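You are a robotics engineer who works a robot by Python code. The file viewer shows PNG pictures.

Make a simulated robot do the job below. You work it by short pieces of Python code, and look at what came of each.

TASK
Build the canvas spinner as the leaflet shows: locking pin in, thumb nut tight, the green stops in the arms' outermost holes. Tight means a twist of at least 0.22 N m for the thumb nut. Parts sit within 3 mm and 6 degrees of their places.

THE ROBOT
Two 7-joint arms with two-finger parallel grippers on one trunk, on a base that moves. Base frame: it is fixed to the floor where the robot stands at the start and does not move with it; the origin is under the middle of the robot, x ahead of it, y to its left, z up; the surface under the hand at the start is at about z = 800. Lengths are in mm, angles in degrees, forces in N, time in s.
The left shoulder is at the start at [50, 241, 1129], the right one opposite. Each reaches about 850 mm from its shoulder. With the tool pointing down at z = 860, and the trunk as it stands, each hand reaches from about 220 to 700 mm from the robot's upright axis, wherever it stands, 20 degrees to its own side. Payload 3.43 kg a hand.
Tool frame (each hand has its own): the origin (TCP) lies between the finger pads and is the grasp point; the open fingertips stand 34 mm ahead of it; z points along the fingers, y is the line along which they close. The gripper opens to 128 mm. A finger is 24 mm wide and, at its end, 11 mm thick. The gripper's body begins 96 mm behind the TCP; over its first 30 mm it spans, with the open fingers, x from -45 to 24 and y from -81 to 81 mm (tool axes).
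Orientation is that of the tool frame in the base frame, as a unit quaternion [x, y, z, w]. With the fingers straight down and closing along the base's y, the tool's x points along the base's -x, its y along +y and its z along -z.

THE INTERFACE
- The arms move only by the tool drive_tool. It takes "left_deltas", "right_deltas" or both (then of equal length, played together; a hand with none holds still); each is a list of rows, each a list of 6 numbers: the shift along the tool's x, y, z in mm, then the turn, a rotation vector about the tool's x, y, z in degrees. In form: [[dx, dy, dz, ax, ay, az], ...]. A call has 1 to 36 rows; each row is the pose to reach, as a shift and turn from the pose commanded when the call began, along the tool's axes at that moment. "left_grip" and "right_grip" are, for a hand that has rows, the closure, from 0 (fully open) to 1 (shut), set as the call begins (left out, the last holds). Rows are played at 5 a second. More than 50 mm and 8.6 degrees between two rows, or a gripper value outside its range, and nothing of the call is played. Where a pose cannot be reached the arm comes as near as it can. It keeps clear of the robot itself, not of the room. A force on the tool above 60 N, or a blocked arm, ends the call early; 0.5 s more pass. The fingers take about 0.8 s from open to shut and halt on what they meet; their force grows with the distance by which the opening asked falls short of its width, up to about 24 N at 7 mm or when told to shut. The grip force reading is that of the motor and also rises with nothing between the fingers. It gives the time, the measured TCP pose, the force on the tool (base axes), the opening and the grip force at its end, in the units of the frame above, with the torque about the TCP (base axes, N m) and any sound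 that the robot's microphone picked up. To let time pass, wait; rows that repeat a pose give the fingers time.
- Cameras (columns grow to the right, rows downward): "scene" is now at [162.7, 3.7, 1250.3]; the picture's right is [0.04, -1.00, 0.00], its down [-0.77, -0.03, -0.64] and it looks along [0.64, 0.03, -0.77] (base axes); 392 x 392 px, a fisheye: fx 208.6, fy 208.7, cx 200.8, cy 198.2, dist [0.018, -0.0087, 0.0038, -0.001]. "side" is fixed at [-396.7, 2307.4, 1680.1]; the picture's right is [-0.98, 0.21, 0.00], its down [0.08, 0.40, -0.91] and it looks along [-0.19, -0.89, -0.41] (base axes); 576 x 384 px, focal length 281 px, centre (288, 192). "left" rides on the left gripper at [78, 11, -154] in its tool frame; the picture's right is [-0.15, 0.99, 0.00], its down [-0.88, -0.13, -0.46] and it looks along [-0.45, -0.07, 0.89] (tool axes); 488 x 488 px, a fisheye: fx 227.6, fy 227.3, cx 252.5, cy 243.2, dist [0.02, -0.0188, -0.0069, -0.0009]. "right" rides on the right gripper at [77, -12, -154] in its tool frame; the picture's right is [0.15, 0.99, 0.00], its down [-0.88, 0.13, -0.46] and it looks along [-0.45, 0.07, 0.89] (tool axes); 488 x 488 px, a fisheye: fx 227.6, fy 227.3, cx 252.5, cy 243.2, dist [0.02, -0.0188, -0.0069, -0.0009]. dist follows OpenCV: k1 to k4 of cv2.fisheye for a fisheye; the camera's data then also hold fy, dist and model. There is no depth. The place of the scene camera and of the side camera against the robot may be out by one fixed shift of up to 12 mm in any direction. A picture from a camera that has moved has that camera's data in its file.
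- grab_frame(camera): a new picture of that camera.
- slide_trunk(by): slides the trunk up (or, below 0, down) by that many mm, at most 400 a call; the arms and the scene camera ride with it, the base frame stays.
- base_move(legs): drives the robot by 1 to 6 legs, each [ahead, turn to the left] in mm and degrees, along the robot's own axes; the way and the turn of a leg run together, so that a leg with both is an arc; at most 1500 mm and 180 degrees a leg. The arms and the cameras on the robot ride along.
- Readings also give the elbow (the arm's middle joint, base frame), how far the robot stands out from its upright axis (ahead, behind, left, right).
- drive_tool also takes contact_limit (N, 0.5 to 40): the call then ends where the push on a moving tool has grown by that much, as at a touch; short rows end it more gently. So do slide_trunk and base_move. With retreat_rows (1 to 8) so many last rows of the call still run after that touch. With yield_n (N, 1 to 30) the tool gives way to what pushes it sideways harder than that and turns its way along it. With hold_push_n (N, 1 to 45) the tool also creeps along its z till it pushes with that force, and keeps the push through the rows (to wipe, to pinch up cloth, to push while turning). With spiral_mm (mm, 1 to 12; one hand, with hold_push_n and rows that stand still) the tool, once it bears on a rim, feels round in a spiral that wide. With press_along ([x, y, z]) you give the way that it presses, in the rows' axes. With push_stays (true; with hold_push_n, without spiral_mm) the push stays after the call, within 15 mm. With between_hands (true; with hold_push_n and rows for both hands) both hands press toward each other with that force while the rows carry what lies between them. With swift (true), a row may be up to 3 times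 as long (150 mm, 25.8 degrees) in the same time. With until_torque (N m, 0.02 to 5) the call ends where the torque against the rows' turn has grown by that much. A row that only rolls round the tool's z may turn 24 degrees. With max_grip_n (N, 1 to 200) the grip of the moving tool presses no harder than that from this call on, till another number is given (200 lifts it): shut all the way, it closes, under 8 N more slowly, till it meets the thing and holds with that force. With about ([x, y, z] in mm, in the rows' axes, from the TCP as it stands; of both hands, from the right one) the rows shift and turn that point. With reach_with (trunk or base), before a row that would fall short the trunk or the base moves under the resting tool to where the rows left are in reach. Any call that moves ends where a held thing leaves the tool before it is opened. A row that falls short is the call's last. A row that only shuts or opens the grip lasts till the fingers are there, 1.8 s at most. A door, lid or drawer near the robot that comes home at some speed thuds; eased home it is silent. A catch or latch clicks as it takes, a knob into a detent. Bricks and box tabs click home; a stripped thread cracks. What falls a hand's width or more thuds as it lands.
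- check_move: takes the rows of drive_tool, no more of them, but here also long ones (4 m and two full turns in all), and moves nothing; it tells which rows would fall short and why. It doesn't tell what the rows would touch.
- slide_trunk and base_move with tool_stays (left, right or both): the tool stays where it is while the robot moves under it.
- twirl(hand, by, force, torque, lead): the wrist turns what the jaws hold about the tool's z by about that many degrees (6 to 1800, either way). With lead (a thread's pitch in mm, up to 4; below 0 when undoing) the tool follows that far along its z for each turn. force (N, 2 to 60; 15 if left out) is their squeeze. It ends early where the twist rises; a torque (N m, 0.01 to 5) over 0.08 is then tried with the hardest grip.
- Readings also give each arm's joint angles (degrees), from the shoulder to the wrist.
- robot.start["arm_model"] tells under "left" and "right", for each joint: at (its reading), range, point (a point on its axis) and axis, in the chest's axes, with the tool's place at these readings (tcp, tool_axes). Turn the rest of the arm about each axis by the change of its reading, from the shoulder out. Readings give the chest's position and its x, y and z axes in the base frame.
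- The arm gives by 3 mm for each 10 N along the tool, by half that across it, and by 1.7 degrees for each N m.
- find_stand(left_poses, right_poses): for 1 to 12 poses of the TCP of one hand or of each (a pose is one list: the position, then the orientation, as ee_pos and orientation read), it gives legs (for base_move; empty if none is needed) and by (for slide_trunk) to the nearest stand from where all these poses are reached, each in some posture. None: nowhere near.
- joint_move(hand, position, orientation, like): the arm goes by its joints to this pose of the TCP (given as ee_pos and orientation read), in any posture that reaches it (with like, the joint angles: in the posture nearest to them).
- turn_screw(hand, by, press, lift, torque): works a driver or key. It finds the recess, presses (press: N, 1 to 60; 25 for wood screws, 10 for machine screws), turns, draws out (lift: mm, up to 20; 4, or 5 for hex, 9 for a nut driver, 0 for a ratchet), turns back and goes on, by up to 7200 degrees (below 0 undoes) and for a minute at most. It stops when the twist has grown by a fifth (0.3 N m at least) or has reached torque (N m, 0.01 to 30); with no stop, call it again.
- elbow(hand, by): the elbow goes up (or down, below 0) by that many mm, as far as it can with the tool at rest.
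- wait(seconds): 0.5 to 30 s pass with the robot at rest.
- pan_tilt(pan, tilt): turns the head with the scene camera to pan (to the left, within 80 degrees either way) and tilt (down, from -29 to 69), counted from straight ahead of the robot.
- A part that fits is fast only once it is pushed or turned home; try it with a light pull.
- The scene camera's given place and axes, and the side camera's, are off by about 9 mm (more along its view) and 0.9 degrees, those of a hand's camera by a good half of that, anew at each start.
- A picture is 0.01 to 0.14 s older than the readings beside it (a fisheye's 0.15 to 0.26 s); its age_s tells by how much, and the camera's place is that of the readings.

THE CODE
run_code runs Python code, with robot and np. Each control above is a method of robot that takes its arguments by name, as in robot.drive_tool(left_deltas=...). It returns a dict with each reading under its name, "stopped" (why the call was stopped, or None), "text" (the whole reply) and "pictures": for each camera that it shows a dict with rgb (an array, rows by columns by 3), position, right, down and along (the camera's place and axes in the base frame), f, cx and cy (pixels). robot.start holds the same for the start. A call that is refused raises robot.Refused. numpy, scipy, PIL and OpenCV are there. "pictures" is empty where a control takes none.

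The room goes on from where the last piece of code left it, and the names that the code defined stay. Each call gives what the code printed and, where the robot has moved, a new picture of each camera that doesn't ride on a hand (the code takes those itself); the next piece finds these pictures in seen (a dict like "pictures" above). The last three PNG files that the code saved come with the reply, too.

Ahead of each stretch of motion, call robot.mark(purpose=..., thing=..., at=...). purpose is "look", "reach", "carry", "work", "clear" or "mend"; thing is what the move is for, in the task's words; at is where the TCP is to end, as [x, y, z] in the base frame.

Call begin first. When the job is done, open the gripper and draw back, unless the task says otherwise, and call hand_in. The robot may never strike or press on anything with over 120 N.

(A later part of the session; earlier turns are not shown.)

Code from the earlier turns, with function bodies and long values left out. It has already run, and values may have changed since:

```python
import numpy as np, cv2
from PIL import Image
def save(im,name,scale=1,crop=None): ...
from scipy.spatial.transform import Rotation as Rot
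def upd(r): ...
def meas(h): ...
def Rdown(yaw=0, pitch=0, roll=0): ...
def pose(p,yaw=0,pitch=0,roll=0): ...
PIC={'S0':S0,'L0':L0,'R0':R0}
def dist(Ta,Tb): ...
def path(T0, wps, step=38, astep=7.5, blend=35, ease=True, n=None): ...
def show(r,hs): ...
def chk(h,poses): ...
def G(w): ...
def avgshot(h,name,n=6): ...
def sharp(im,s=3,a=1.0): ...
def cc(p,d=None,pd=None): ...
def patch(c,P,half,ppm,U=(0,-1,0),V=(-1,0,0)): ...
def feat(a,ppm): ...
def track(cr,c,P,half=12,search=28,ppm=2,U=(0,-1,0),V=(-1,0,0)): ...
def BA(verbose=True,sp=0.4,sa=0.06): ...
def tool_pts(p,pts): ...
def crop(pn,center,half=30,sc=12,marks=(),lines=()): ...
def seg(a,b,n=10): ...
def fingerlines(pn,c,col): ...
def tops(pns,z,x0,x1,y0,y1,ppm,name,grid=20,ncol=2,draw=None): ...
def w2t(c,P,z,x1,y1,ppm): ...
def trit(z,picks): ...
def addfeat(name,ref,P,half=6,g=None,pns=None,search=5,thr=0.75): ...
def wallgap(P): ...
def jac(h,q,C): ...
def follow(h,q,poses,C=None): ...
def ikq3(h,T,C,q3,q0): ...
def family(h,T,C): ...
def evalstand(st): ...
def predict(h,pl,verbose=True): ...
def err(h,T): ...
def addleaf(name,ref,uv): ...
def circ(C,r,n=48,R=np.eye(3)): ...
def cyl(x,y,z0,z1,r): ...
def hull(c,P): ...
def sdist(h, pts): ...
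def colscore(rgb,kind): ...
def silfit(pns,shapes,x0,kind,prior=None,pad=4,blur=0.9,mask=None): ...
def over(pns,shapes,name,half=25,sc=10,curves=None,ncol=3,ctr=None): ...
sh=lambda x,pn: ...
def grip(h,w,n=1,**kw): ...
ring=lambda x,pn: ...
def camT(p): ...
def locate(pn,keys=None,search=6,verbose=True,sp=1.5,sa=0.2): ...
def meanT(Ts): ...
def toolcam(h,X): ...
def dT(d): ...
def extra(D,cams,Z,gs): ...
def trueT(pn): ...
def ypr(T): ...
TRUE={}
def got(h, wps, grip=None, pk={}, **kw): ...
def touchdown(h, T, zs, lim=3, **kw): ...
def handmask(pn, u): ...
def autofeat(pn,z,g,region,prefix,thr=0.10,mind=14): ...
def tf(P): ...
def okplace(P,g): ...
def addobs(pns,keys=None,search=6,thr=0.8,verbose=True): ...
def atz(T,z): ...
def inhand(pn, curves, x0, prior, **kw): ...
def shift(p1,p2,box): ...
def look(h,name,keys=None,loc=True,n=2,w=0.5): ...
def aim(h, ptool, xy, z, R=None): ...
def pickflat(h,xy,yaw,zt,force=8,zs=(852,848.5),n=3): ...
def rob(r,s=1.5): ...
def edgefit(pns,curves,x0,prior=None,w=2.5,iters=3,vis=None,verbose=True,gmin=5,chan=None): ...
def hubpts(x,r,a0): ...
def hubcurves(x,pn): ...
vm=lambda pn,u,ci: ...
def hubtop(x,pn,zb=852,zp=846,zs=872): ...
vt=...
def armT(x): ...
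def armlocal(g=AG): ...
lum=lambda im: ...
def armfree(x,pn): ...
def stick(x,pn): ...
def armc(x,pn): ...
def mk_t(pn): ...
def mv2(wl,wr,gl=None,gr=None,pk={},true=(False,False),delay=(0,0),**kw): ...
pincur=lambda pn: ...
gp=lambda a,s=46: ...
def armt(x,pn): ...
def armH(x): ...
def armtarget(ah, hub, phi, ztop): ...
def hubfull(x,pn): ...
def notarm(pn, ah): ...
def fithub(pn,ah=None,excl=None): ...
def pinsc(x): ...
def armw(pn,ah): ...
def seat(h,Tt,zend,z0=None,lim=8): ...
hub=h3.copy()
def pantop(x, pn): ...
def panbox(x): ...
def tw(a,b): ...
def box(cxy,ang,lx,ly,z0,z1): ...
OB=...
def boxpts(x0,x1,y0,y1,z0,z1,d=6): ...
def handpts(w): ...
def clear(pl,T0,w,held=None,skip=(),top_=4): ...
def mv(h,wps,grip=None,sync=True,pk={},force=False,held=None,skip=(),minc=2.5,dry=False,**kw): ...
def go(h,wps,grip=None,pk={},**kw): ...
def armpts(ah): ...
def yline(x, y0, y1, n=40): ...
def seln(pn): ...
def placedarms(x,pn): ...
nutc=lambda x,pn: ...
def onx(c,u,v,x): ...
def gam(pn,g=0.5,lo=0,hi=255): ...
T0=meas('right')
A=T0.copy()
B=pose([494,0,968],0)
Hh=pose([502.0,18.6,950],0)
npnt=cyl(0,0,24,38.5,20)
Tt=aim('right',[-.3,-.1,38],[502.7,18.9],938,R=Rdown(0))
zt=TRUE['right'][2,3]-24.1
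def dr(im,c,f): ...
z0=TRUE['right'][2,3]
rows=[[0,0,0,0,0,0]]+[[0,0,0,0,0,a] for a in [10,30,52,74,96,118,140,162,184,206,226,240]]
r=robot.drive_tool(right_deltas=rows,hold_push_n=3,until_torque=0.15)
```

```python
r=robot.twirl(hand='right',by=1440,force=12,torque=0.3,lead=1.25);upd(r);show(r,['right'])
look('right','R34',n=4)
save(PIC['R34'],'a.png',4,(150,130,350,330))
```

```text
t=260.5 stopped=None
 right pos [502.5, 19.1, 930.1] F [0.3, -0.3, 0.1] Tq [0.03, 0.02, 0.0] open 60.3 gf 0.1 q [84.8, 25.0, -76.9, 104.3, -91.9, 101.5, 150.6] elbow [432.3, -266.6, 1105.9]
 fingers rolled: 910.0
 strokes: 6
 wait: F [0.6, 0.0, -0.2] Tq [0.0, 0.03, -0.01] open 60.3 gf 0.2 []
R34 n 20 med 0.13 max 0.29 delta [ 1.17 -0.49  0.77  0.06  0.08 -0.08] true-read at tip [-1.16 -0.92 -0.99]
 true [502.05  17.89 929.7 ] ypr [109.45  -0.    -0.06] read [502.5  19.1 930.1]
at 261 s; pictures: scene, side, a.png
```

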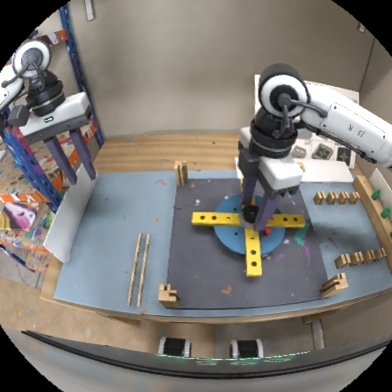

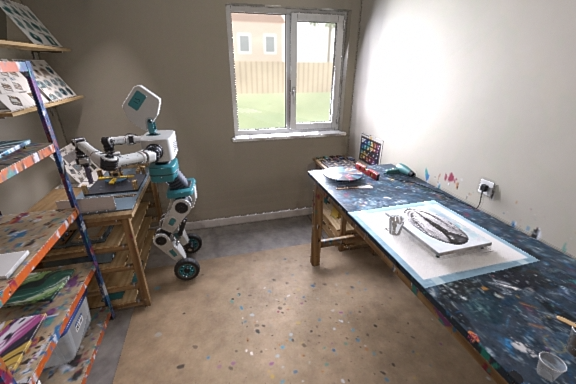

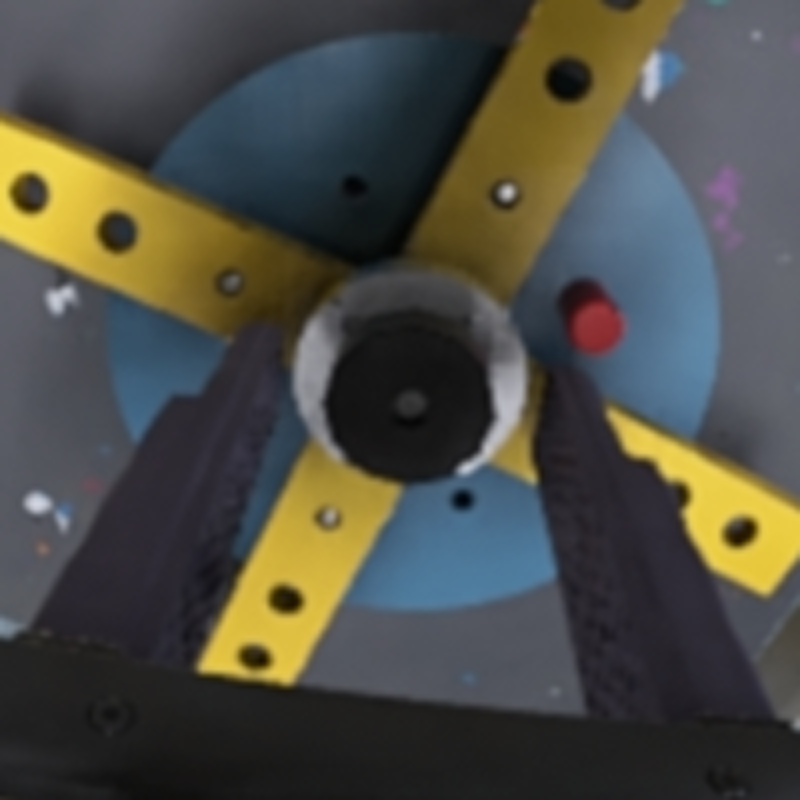

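```python
print(r['text'])
for pn in ['R32','R33','R34']:
    g=gam(pn,0.7,10,140)
    x=edgefit([g],lambda x,pn:[circ([502.5,18.7,x[0]],x[1])[np.abs(np.linspace(0,360,49)-0)>-1]],[TRUE['right'][2,3]-24.1 if pn=='R34' else PIC[pn]['T'][2,3]-24.1,18.7],prior=np.array([3,1]),w=2)
over(['R32g','R33g','R34g'],None,'a.png',half=30,sc=9,curves=lambda pn:[circ([502.5,18.7,PIC[pn]['T'][2,3]-24.1],18.5),circ([502.5,18.7,890],28.1),circ([502.5,18.7,902],2.5)])
```

```text
time: 260.5
left_ee_pos: [514.9, 381.1, 1011.1]
left_orientation: [-0.174, 0.985, 0.001, 0.001]
left_ft_force: [-0.6, -0.5, -0.4]
left_mean force: [0.02, 0.12, -0.02]
left_torque: [-0.01, -0.05, -0.01]
left_opening: 35.5
left_gripper_force: 0.0
left_joint angles: [99.9, 57.5, -80.8, 103.5, -80.5, 105.7, -113.6]
left_elbow: [300.2, 573.4, 1162.5]
right_ee_pos: [502.5, 19.1, 930.1]
right_orientation: [0.816, -0.578, 0.0, -0.001]
right_ft_force: [0.3, -0.3, 0.1]
right_mean force: [0.03, -0.07, -0.13]
right_torque: [0.03, 0.02, 0.0]
right_opening: 60.3
right_gripper_force: 0.1
right_joint angles: [84.8, 25.0, -76.9, 104.3, -91.9, 101.5, 150.6]
right_elbow: [432.3, -266.6, 1105.9]
trunk travel left (down, up): [-299.0, 102.0]
robot x, y, heading: [87.6, 81.5, 1.6]
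stands out: [486.0, 280.0, 558.0, 415.0]
chest position: [84.0, 78.5, 1128.6]
chest axes: [[0.9997, 0.025, 0.0], [-0.025, 0.9997, 0.0], [0.0, 0.0, 1.0]]
head pan, tilt: [2.3, 50.2]
fingers rolled: 910.0
strokes: 6
fit [905.99  20.  ] n 41 med res 0.24 px
fit [907.36  19.27] n 50 med res 0.21 px
fit [902.81  19.37] n 50 med res 0.31 px
at 261 s; pictures: a.png
```

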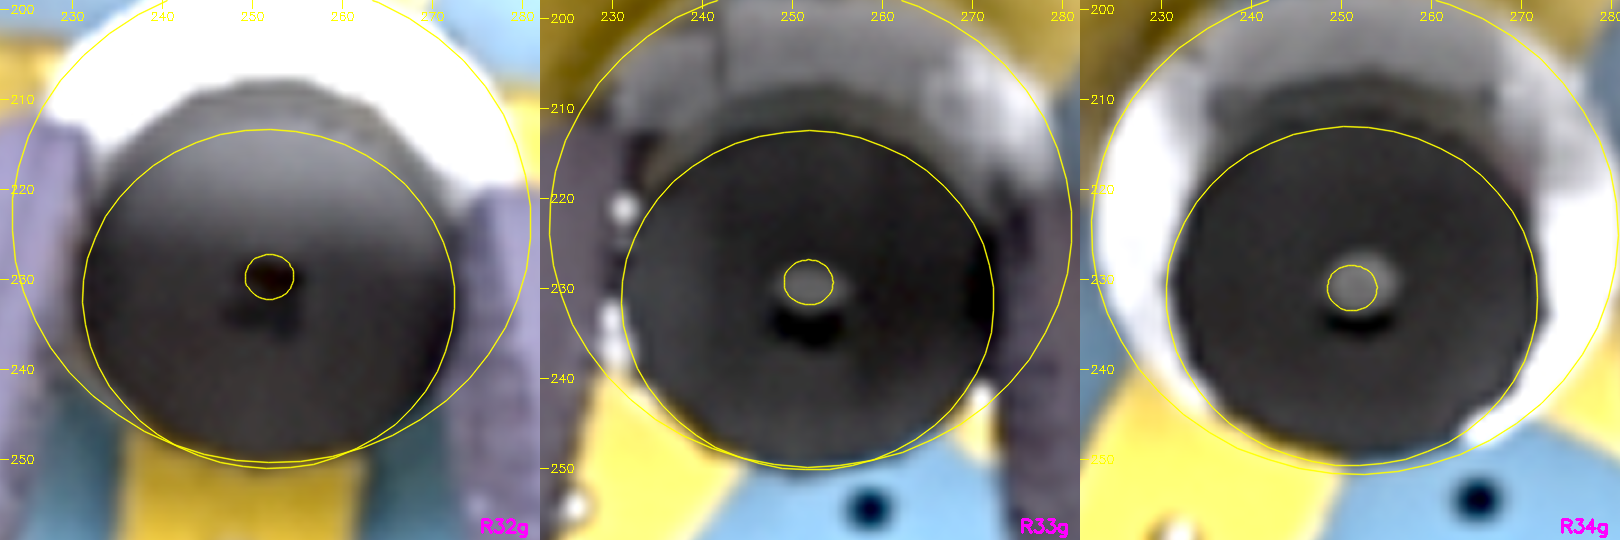

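```python
r=robot.twirl(hand='right',by=720,force=12,torque=0.3,lead=1.25);upd(r);show(r,['right'])
look('right','R35',n=4)
save(PIC['R35'],'a.png',4,(150,130,350,330))
```

```text
t=303.1 stopped=the twist at the wrist rose to the torque asked for
 right pos [501.4, 18.9, 929.5] F [0.1, -0.2, 0.5] Tq [-0.01, 0.01, 0.0] open 59.4 gf 0.1 q [84.0, 25.1, -76.2, 104.4, -92.3, 101.9, 64.4] elbow [428.8, -270.1, 1101.6]
 fingers rolled: 311.0
 strokes: 5
 stopped: the twist at the wrist rose to the torque asked for
 wait: F [0.3, 0.4, -0.7] Tq [0.0, 0.0, 0.0] open 59.4 gf 0.0 []
R35 n 25 med 0.10 max 0.35 delta [ 1.47 -0.49 -0.05 -0.11  0.07  0.09] true-read at tip [ 0.8  -1.58 -0.03]
 true [502.18  18.13 928.98] ypr [-164.55    0.07   -0.31] read [501.4  18.9 929.5]
at 304 s; pictures: scene, side, a.png
```

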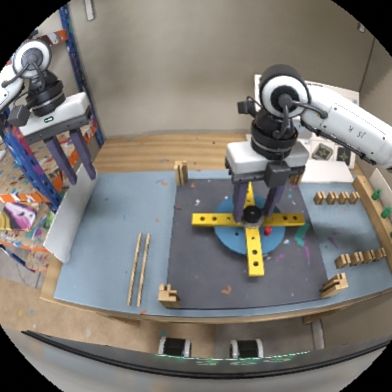

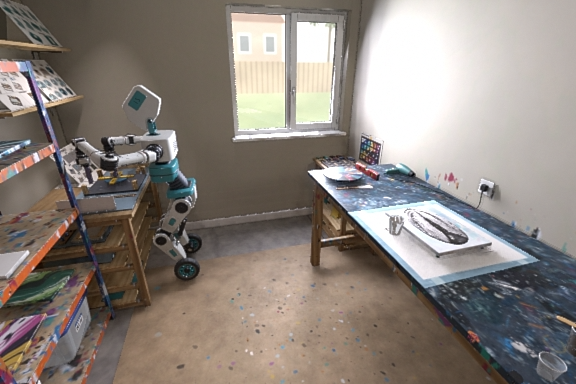

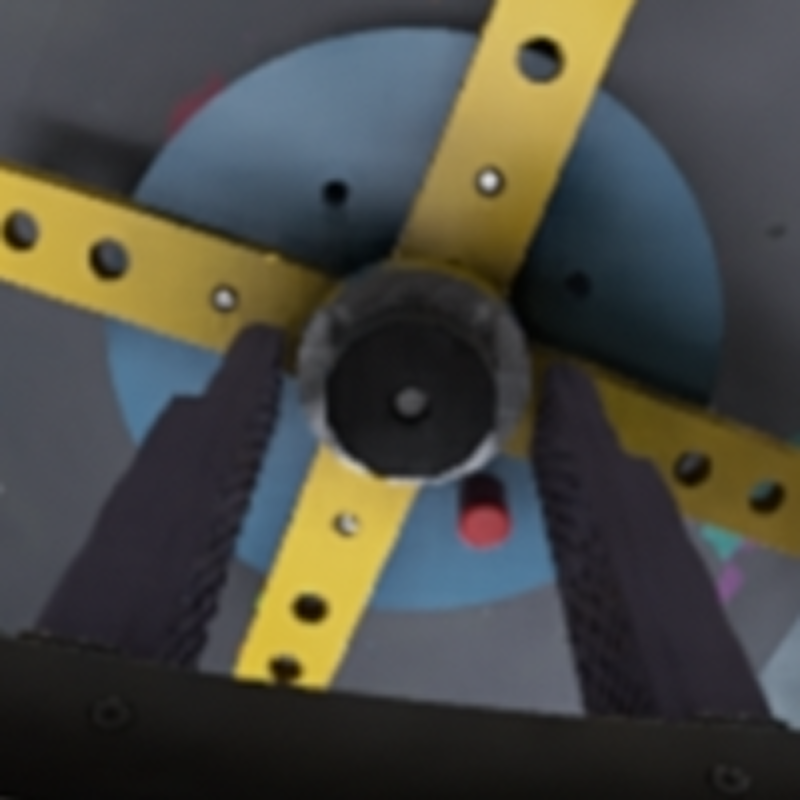

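```python
OB['nut']=box((502.5,18.7),3,40,40,890,905)
h2=edgefit(['R35'],placedarms,hub,prior=np.array([1,1,.3,3]),chan=lum,vis=lambda pn,u,ci:vm(pn,u,ci)&(np.linalg.norm(u-[252,222],axis=1)>34))
ST=[OB['stop%d'%i][0][:2,3].copy() for i in range(4)];print(ST)
over(['R25','R26','R29','R30','R20','R21'],lambda pn:[cyl(*ST[3],849.6,880,10),cyl(*ST[3],880,890,5)],'a.png',half=28,sc=9,ncol=3)
over(['R4','R5','R13','R17','R20','R21'],lambda pn:[cyl(*ST[0],849.6,880,10),cyl(*ST[0],880,890,5)],'b.png',half=28,sc=9,ncol=3)
```

```text
fit [502.35  18.3  868.65  47.74] n 422 med res 0.25 px
[array([ 611. , -411.3]), array([ 541.1, -415.6]), array([ 471.2, -419.9]), array([ 401.3, -424.2])]
at 304 s; pictures: a.png, b.png
```

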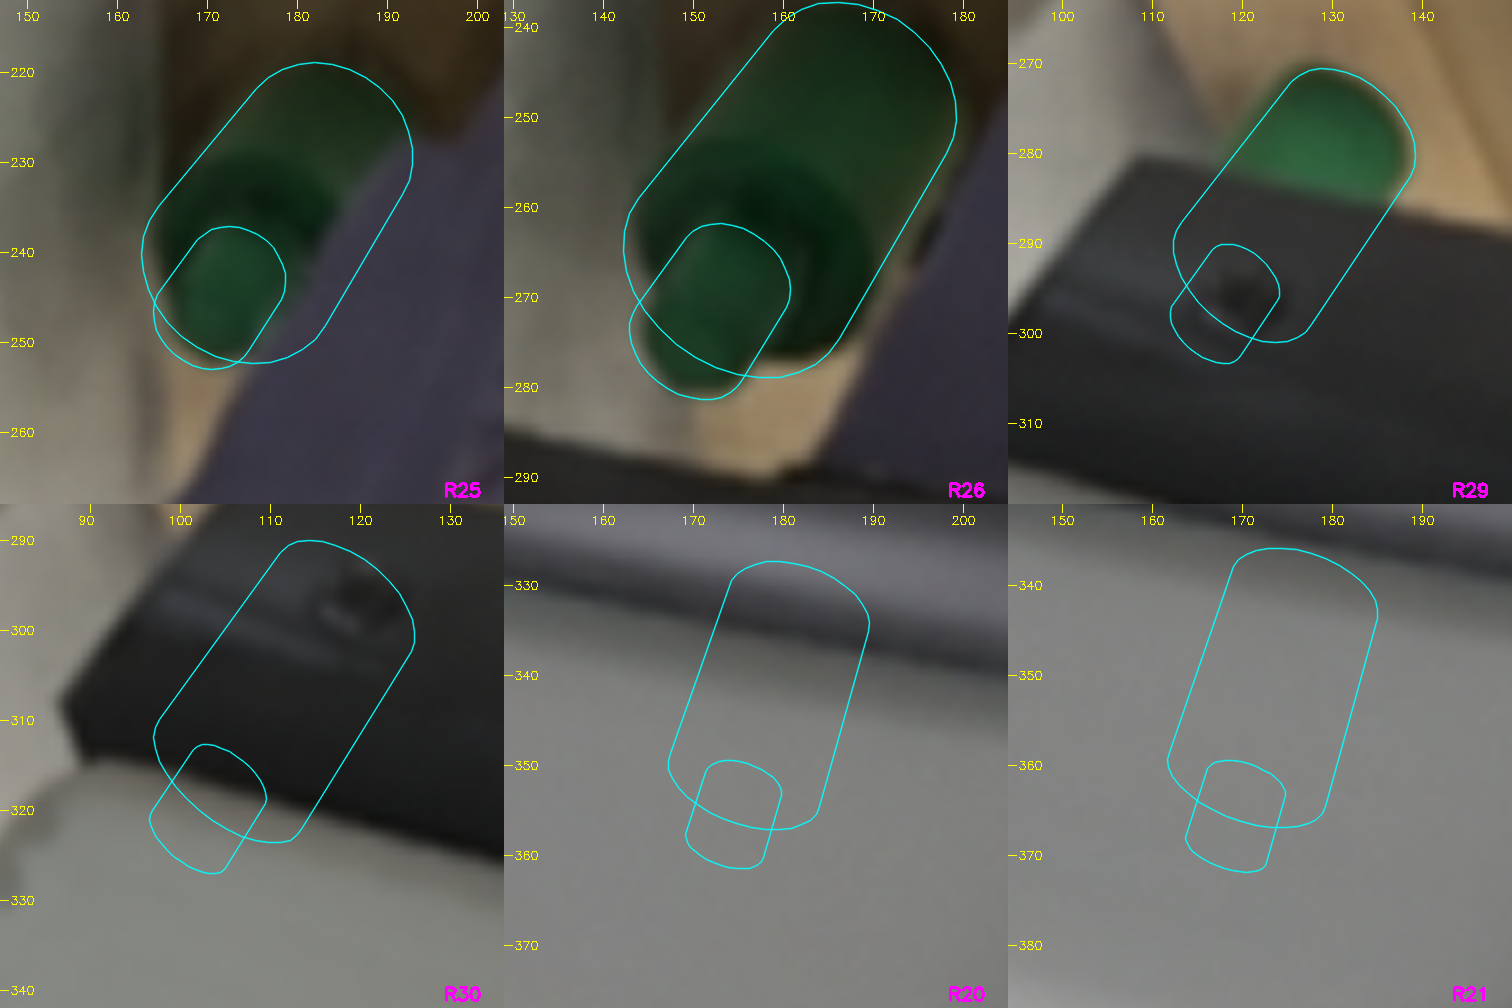

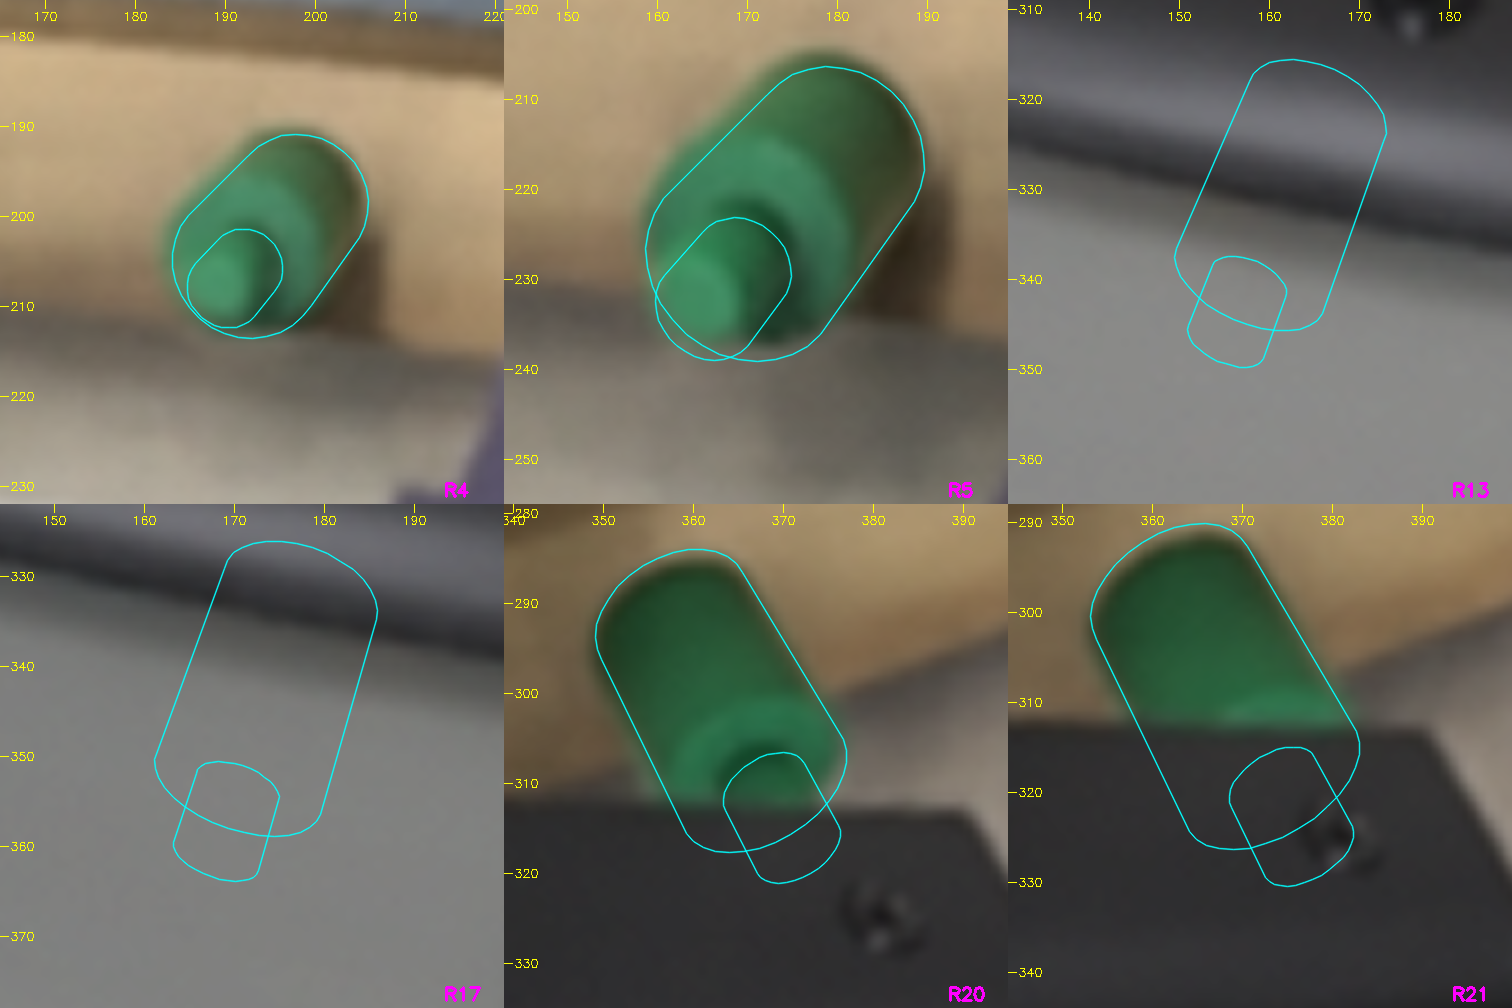

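```python
save(PIC['R3'],'a.png',2)
save(PIC['R2'],'b.png',2)
```

```text
at 304 s; pictures: a.png, b.png
```

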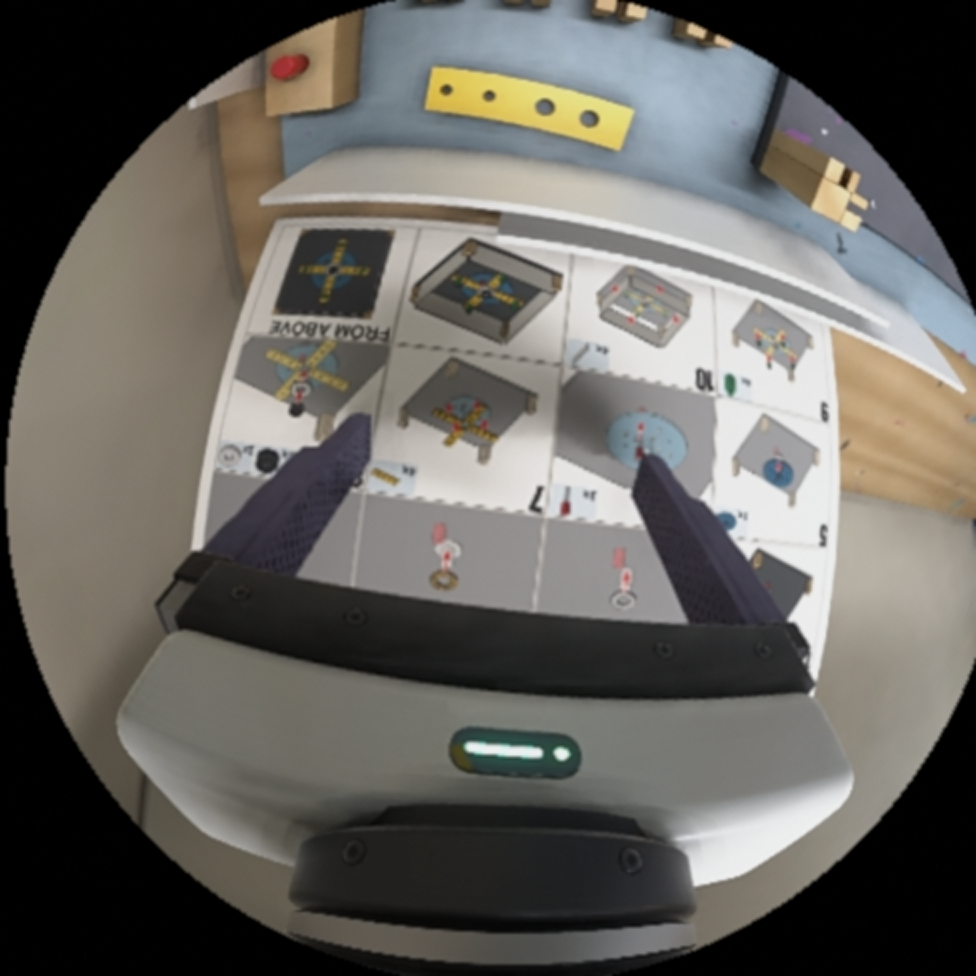

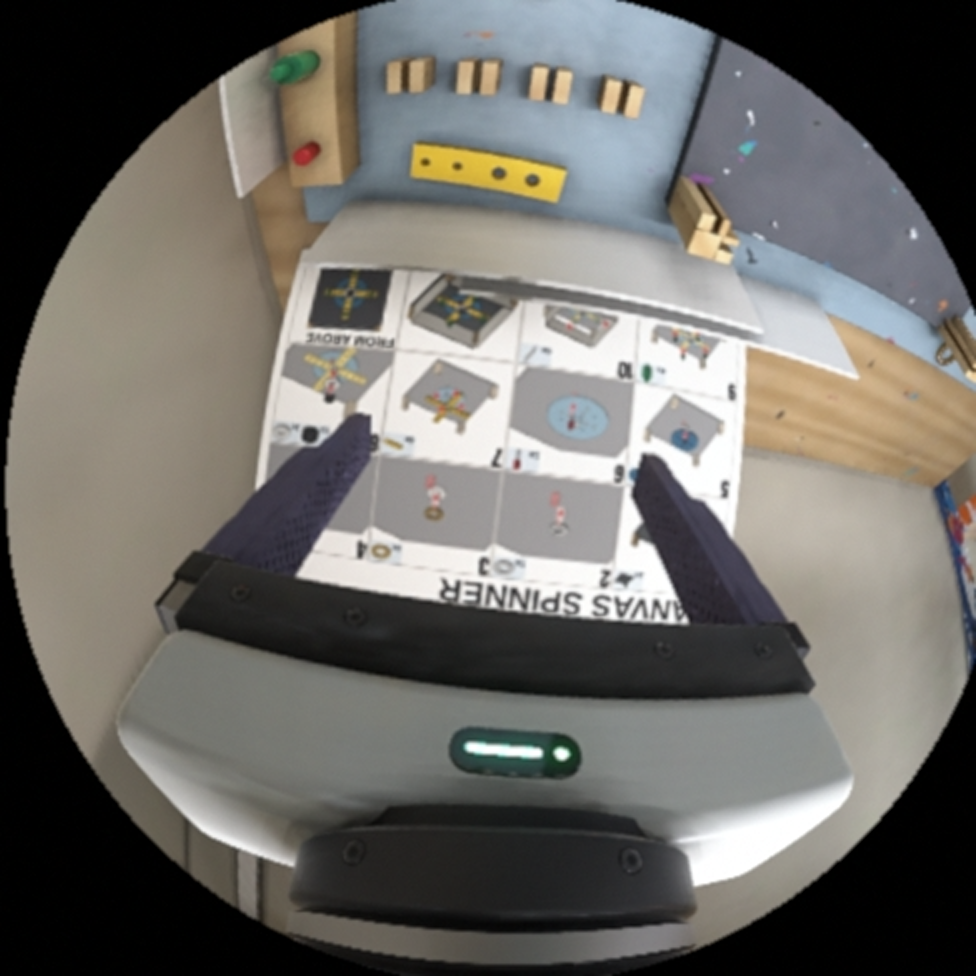

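```python
a=PIC['R3']['rgb'][145:205,352:412][::-1,::-1]
b=PIC['R3']['rgb'][182:202,355:380][::-1,::-1]
c_=PIC['R2']['rgb'][176:196,314:339][::-1,::-1]
A=cv2.resize(a,None,fx=14,fy=14,interpolation=cv2.INTER_CUBIC)
B=np.vstack([cv2.resize(b,(525,420),interpolation=cv2.INTER_CUBIC),cv2.resize(c_,(525,420),interpolation=cv2.INTER_CUBIC)])
Image.fromarray(np.hstack([A,B])).save('a.png')
save(PIC['R35'],'b.png',2)
```

```text
at 304 s; pictures: a.png, b.png
```

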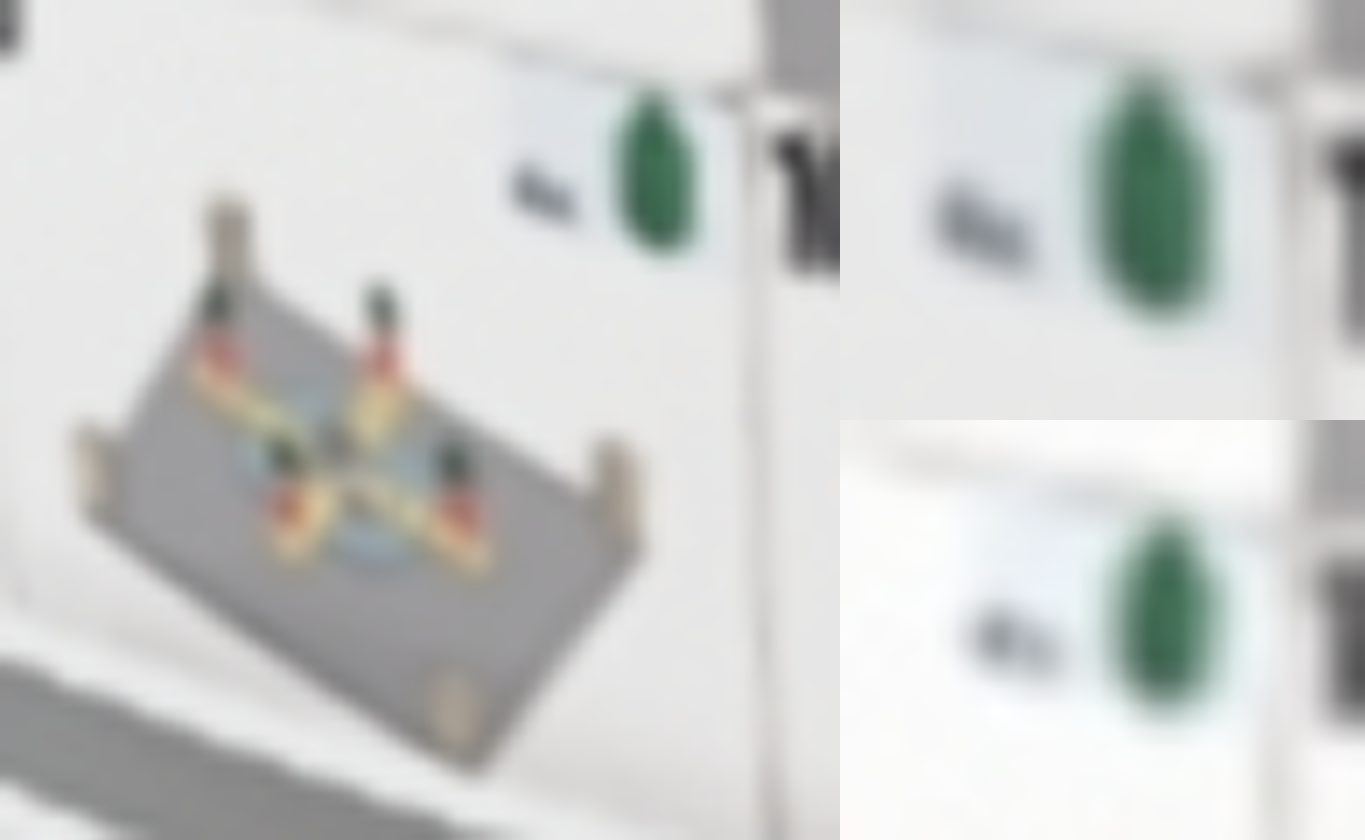

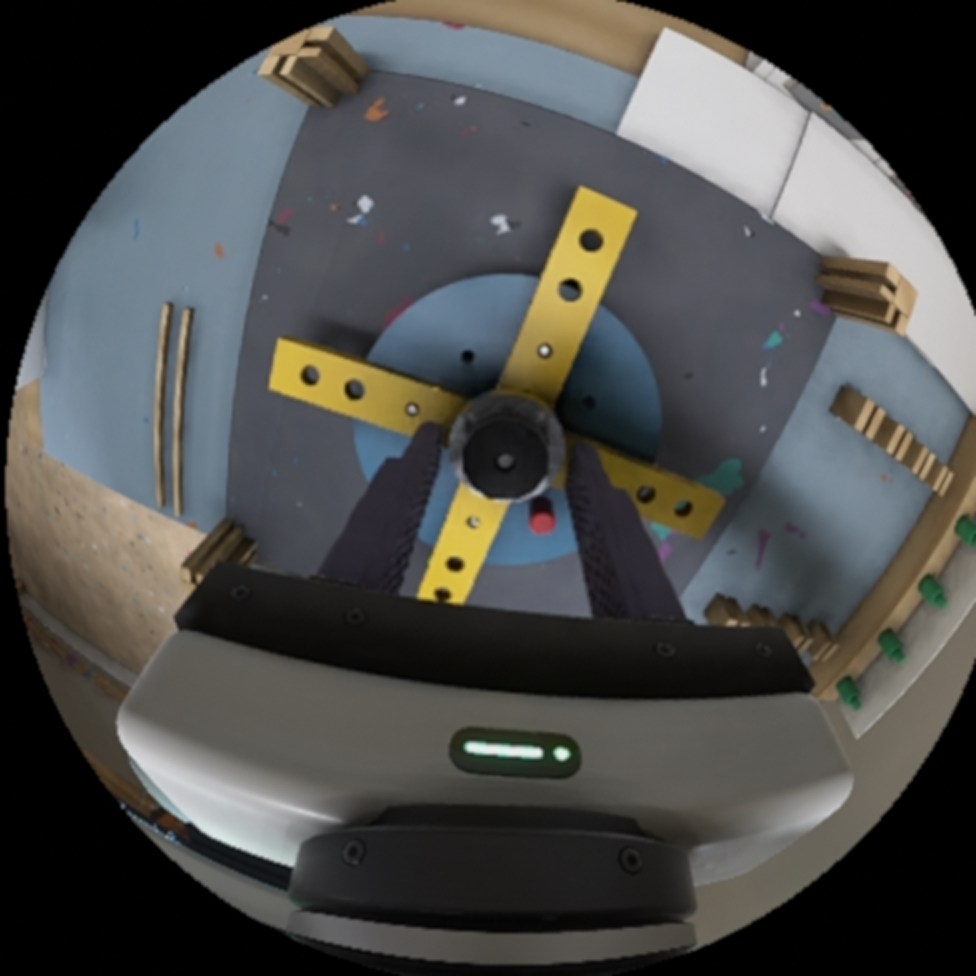

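```python
hub=np.array([502.55,18.6,869.7,47.65])
HO=[np.array(hub[:2])+106*np.array([np.cos(np.radians(hub[3]-45+90*k)),np.sin(np.radians(hub[3]-45+90*k))]) for k in range(4)]
print(np.round(HO,1))
T0=meas('right')
for i in range(4):
    Hs=pose([*ST[i],935],-86.4);A=atz(T0,965);B=pose([ST[i][0],ST[i][1]+25,975],-86.4)
    pl=path(T0,[A,B,Hs,atz(Hs,891)],blend=25);print(i,end='');predict('right',pl)
for k in range(4):
    Hs=pose([*HO[k],925],-86.4);A=atz(T0,975)
    pl=path(T0,[A,atz(Hs,975),Hs],blend=25);print('hole',k,end='');predict('right',pl)
over(['R35','R34','R31'],None,'a.png',half=110,sc=3,curves=lambda pn:[circ([*HO[k],879.8],5.3) for k in range(4)])
```

```text
[[608.4  23.5]
 [497.6 124.5]
 [396.7  13.7]
 [507.5 -87.3]]
0 pred right end q [ 80.  61. -73.  66. -98.  95. -88.] elbow [ 311. -419. 1104.] min margin 8 max err 0.3 min wall gap 137 rows 16
1 pred right end q [ 75.  75. -71.  86. -94.  94. -83.] elbow [ 243. -454. 1109.] min margin 8 max err 0.3 min wall gap 106 rows 16
2 pred right end q [ 72.  89. -72. 101. -90.  90. -80.] elbow [ 175. -470. 1126.] min margin 8 max err 0.3 min wall gap 94 rows 16
3 pred right end q [ 72. 102. -75. 113. -88.  86. -81.] elbow [ 105. -469. 1148.] min margin 8 max err 0.3 min wall gap 94 rows 16
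hole 0 pred right end q [ 86.  17. -78.  76. -96. 100. -33.] elbow [ 444. -224. 1113.] min margin 9 max err 0.2 min wall gap 282 rows 14
hole 1 pred right end q [ 86.   6. -79.  90. -94. 100.  -9.] elbow [ 450. -168. 1109.] min margin 9 max err 0.2 min wall gap 282 rows 14
hole 2 pred right end q [ 81.  27. -74. 126. -90. 104.   6.] elbow [ 426. -277. 1088.] min margin 8 max err 0.3 min wall gap 273 rows 14
hole 3 pred right end q [ 80.  43. -72. 112. -92. 103. -25.] elbow [ 382. -353. 1095.] min margin 7 max err 0.2 min wall gap 199 rows 14
at 304 s; pictures: a.png
```

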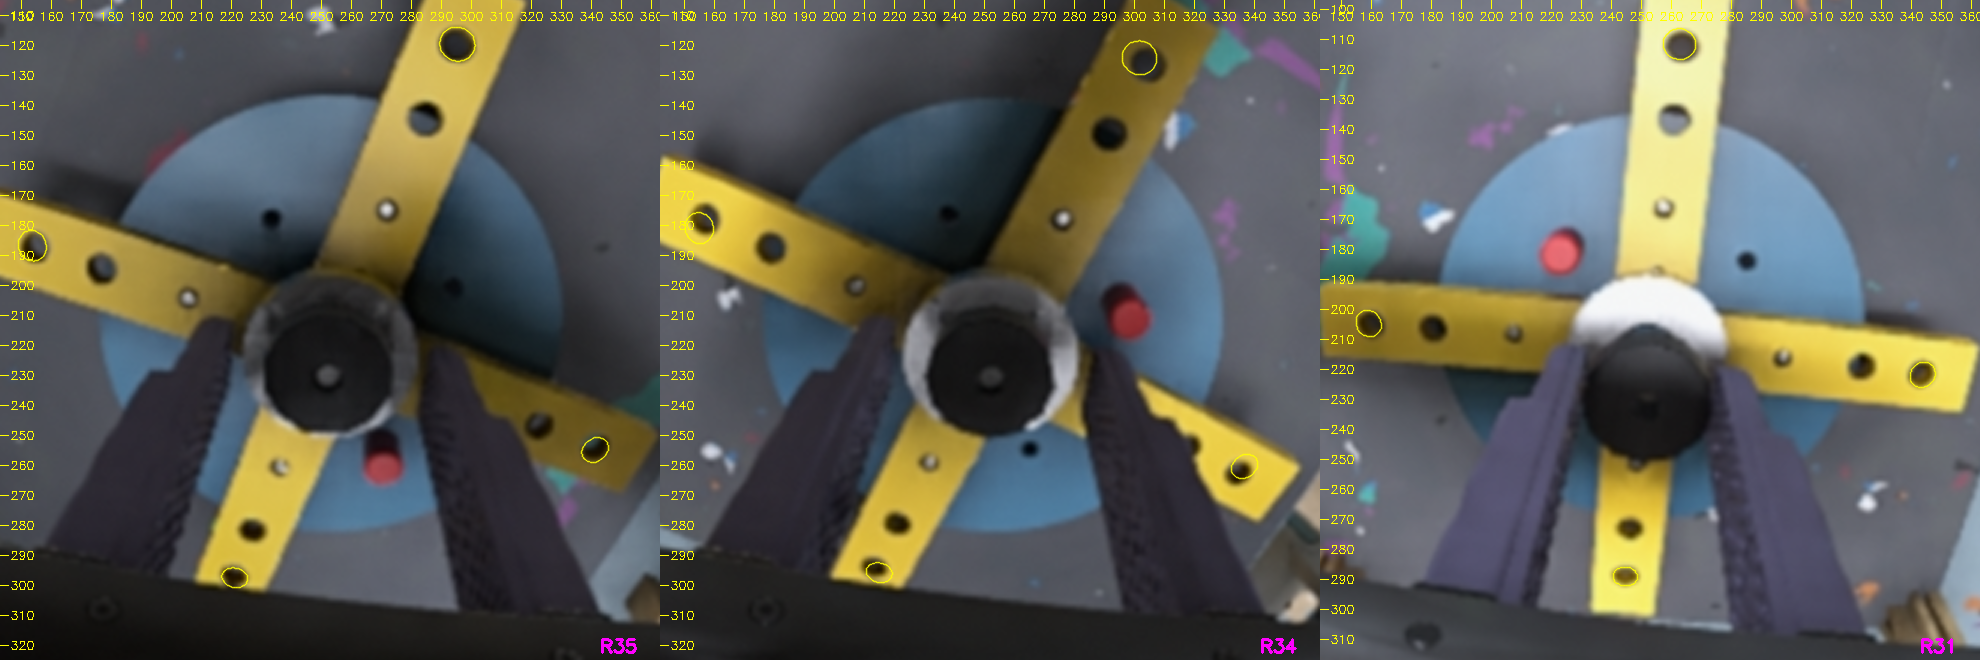

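```python
stopsh=lambda x,pn:[cyl(x[0],x[1],849.6,x[2],x[3]),cyl(x[0],x[1],x[2],x[4],x[5])]
def tostop(i,name,zup=975):
    T0=meas('right');Hs=pose([*ST[i],935],-86.4);A=atz(T0,zup);B=pose([ST[i][0],ST[i][1]+14,zup],-86.4)
    robot.mark(purpose='reach',thing='green stop',at=[float(ST[i][0]),float(ST[i][1]),892])
    r=go('right',[A,B,Hs],pk=dict(blend=25,step=40),skip=('nut','stud','clamp'))
    if r: look('right',name,n=3)
    return r
robot.mark(purpose='clear',thing='thumb nut',at=[502,18,975])
r=tostop(2,'R36')
if r:
    sx=silfit(['R36'],stopsh,np.r_[ST[2],878,10,889,5],'green',prior=np.array([3,3,2,.5,2,.5]));print(sx)
    over(['R36'],lambda pn:stopsh(sx,pn),'a.png',half=50,sc=8)
```

```text
pred right end q [ 76.  88. -68. 100. -89.  98. -80.] elbow [ 178. -470. 1129.] min margin 7 max err 0.2 min wall gap 94 rows 14
 clearance: panelR 13@0.99, armRight 20@0.00, armLeft 20@0.00, stop1 21@0.99
 [right off target by 4.1 mm 0.4 deg]
t=306.9 stopped=None
 right pos [468.9, -423.3, 934.9] F [0.5, -0.7, 0.1] Tq [-0.02, 0.0, 0.02] open 59.4 gf 0.1 q [79.6, 88.5, -71.9, 100.3, -89.0, 97.7, -79.9] elbow [176.3, -468.0, 1130.1]
 right joints allow a turn about the tool's z of: [250.0, -90.0]
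 wait: F [-0.7, -0.2, 0.2] Tq [-0.02, 0.0, 0.01] open 59.4 gf 0.1 []
R36 n 3 med 0.11 max 0.15 delta [ 1.35  1.34  0.56 -0.11  0.06  0.12] true-read at tip [ 1.95 -1.47  0.29]
 true [ 468.84 -422.36  935.39] ypr [-87.     0.31   0.07] read [ 468.9 -423.1  935. ]
[ 470.24 -421.48  874.28   10.18  888.43    5.18]
at 307 s; pictures: scene, side, a.png
```

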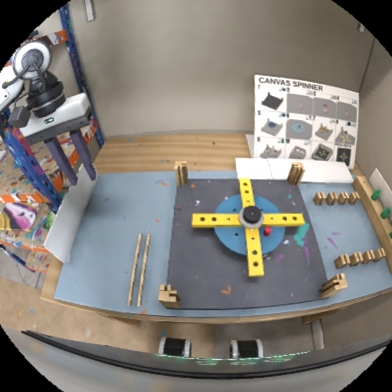

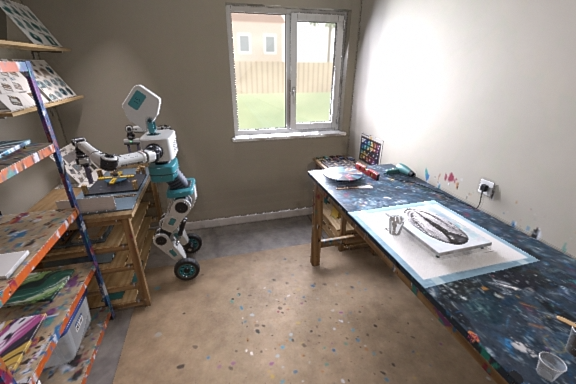

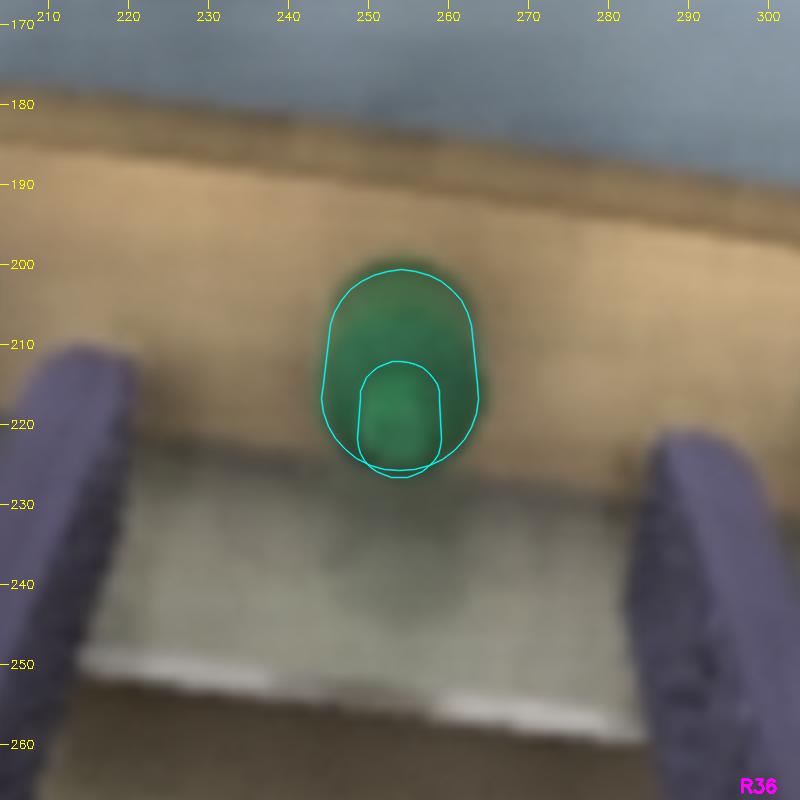

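```python
SG=np.array([10.,27,5,39]) # body r, body h, neck r, total h
def stopc(x,pn,g=None,up=1):
    # x: base centre xyz, tilts (deg); up=+1 world, -1 tool frame
    g=SG if g is None else g
    R=Rot.from_euler('xy',x[3:5] if len(x)>3 else [0,0],degrees=True).as_matrix();ax=R[:,2]*up;O=np.array(x[:3],float)
    v=cc(pn)['position']-O;v-=ax*(v@ax);L=np.linalg.norm(v);e1=v/L;e2=np.cross(ax,e1)
    def arc(r,h,a0,a1,n): a=np.radians(np.linspace(a0,a1,n));return O+ax*h+r*(np.outer(np.cos(a),e1)+np.outer(np.sin(a),e2))
    am=np.degrees(np.arccos(min(g[0]/L,0.99)))
    C=[arc(g[0],0,-am+5,am-5,16),arc(g[0],g[1],-125,125,28),arc(g[2],g[3],0,360,24)]
    for s in(-1,1): C.append(seg(arc(g[0],2,s*am,s*am,1)[0],arc(g[0],g[1]-2,s*am,s*am,1)[0],8))
    return C
views={'R4':0,'R5':0,'R20':0,'R24':3,'R25':3,'R26':3,'R36':2,'R8':1}
def allc(x,pn): i=views[pn];return stopc([x[4+2*i],x[5+2*i],x[12]],pn,x[:4])
x0=np.r_[SG,np.ravel(ST),849.6]
xs=edgefit(list(views),allc,x0,prior=np.r_[1,3,1,3,[2]*8,.7],w=2,iters=4,vis=vm,gmin=3)
over(list(views),None,'a.png',half=24,sc=9,ncol=4,curves=lambda pn:allc(xs,pn))
```

```text
fit [  10.74   24.76    4.43   37.93  610.29 -410.66  540.25 -414.68  470.03 -419.42  401.   -423.73  852.26] n 527 med res 0.23 px
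at 307 s; pictures: a.png
```

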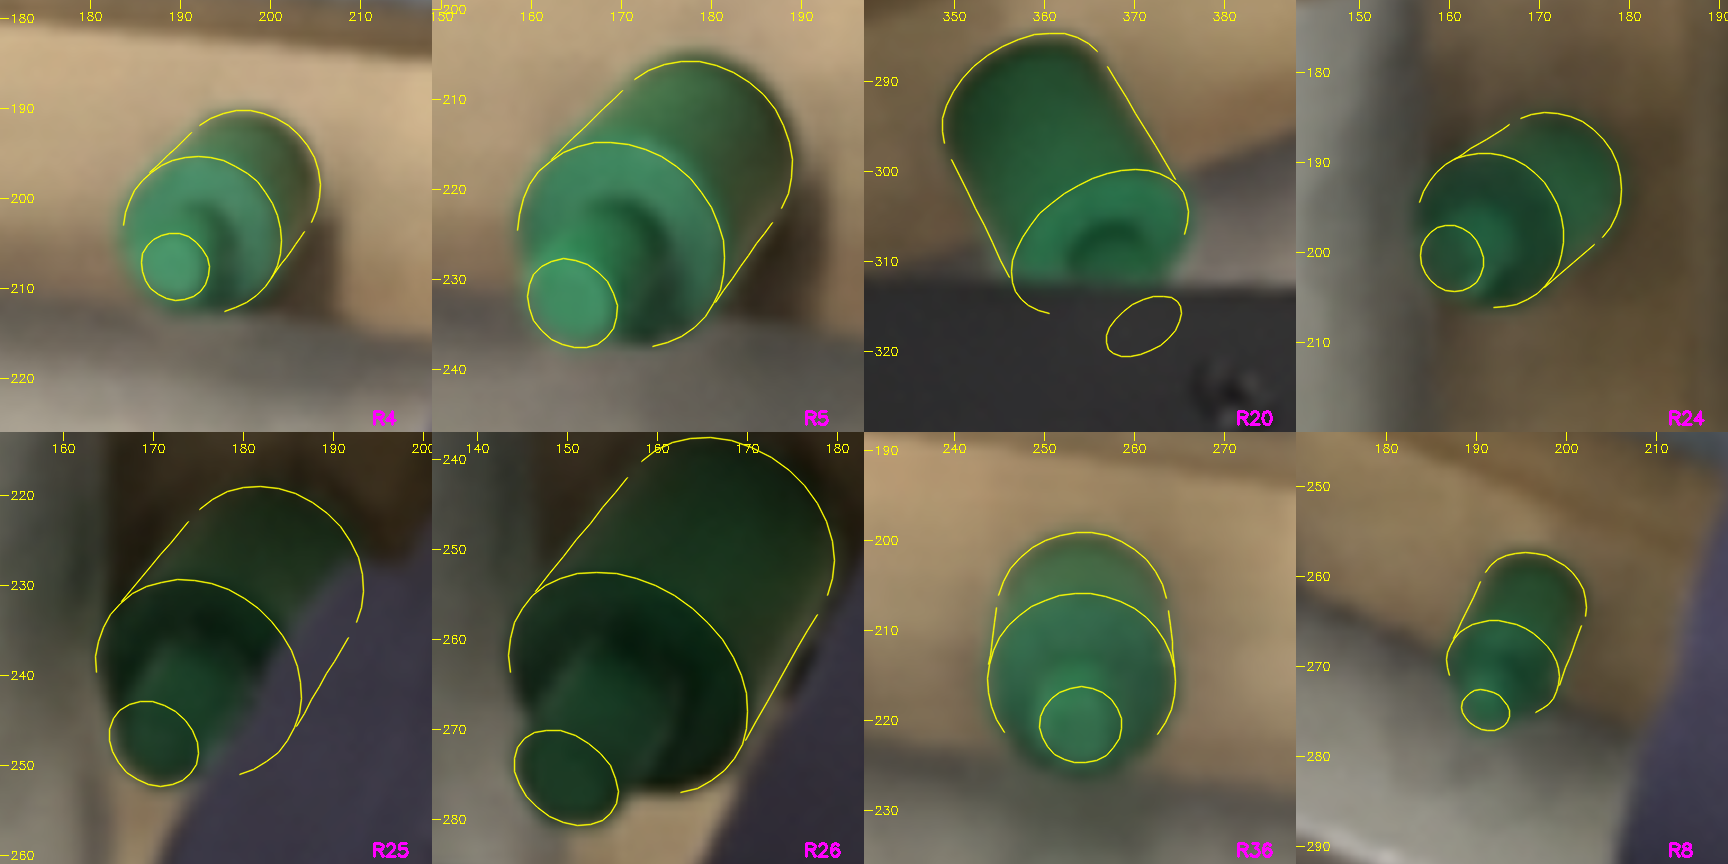

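```python
SG=np.array([10.74,25.5,4.43,38.7]);ZB=851.5
ST=[xs[4+2*i:6+2*i].copy() for i in range(4)]
def takestop(i,pn,name):
    s1=edgefit([pn],lambda x,p:stopc(x,p),np.r_[ST[i],ZB],prior=np.array([3,3,.2]),w=2,iters=4,vis=vm,gmin=3)
    T=pose([s1[0],s1[1],0],-86.4)
    r=touchdown('right',T,[930,918,906,897,893,892],lim=5,grip={'right':G(32)})
    if r['stopped']: return None
    r=grip('right',0,n=1,max_grip_n=16)
    look('right',name,n=3)
    st=inhand(name,lambda x,p:stopc(x,p,up=-1),[0,0,TRUE['right'][2,3]-ZB,0,0],np.array([3,3,.3,.5,.5]),w=2,iters=4,vis=vt,gmin=3)
    over([name+'t'],None,'a.png',half=36,sc=10,curves=lambda p:stopc(st,p,up=-1))
    return st
st=takestop(2,'R36','R37')
```

```text
fit [ 470.06 -419.56  851.45] n 75 med res 0.18 px
t=309.8 stopped=None
 right pos [471.0, -417.4, 892.0] F [-0.2, -0.4, 0.3] Tq [-0.02, 0.0, 0.01] open 31.6 gf 0.0 q [75.0, 88.5, -74.9, 100.8, -90.1, 90.1, -80.3] elbow [175.5, -468.7, 1130.3]
 right joints allow a turn about the tool's z of: [250.0, -90.0]
t=310.8 stopped=None
 right pos [470.8, -417.5, 891.8] F [-1.1, -0.4, 0.7] Tq [0.0, 0.01, 0.03] open 21.1 gf 14.4 q [74.9, 88.5, -74.9, 100.8, -90.1, 90.2, -80.3] elbow [175.5, -468.7, 1130.3]
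 right joints allow a turn about the tool's z of: [250.0, -90.0]
 wait: F [-0.1, -0.6, -0.7] Tq [0.02, 0.01, 0.01] open 21.1 gf 14.0 []
R37 n 4 med 0.08 max 0.10 delta [ 0.32  0.77 -0.43 -0.02  0.04  0.02] true-read at tip [ 0.59 -0.44  0.75]
 true [ 470.87 -418.04  891.75] ypr [-86.07  -0.31  -0.01] read [ 470.8 -417.5  891.8]
fit [-1.69  0.17 40.3   0.49  0.4 ] n 36 med res 0.20 px
at 312 s; pictures: scene, side, a.png
```

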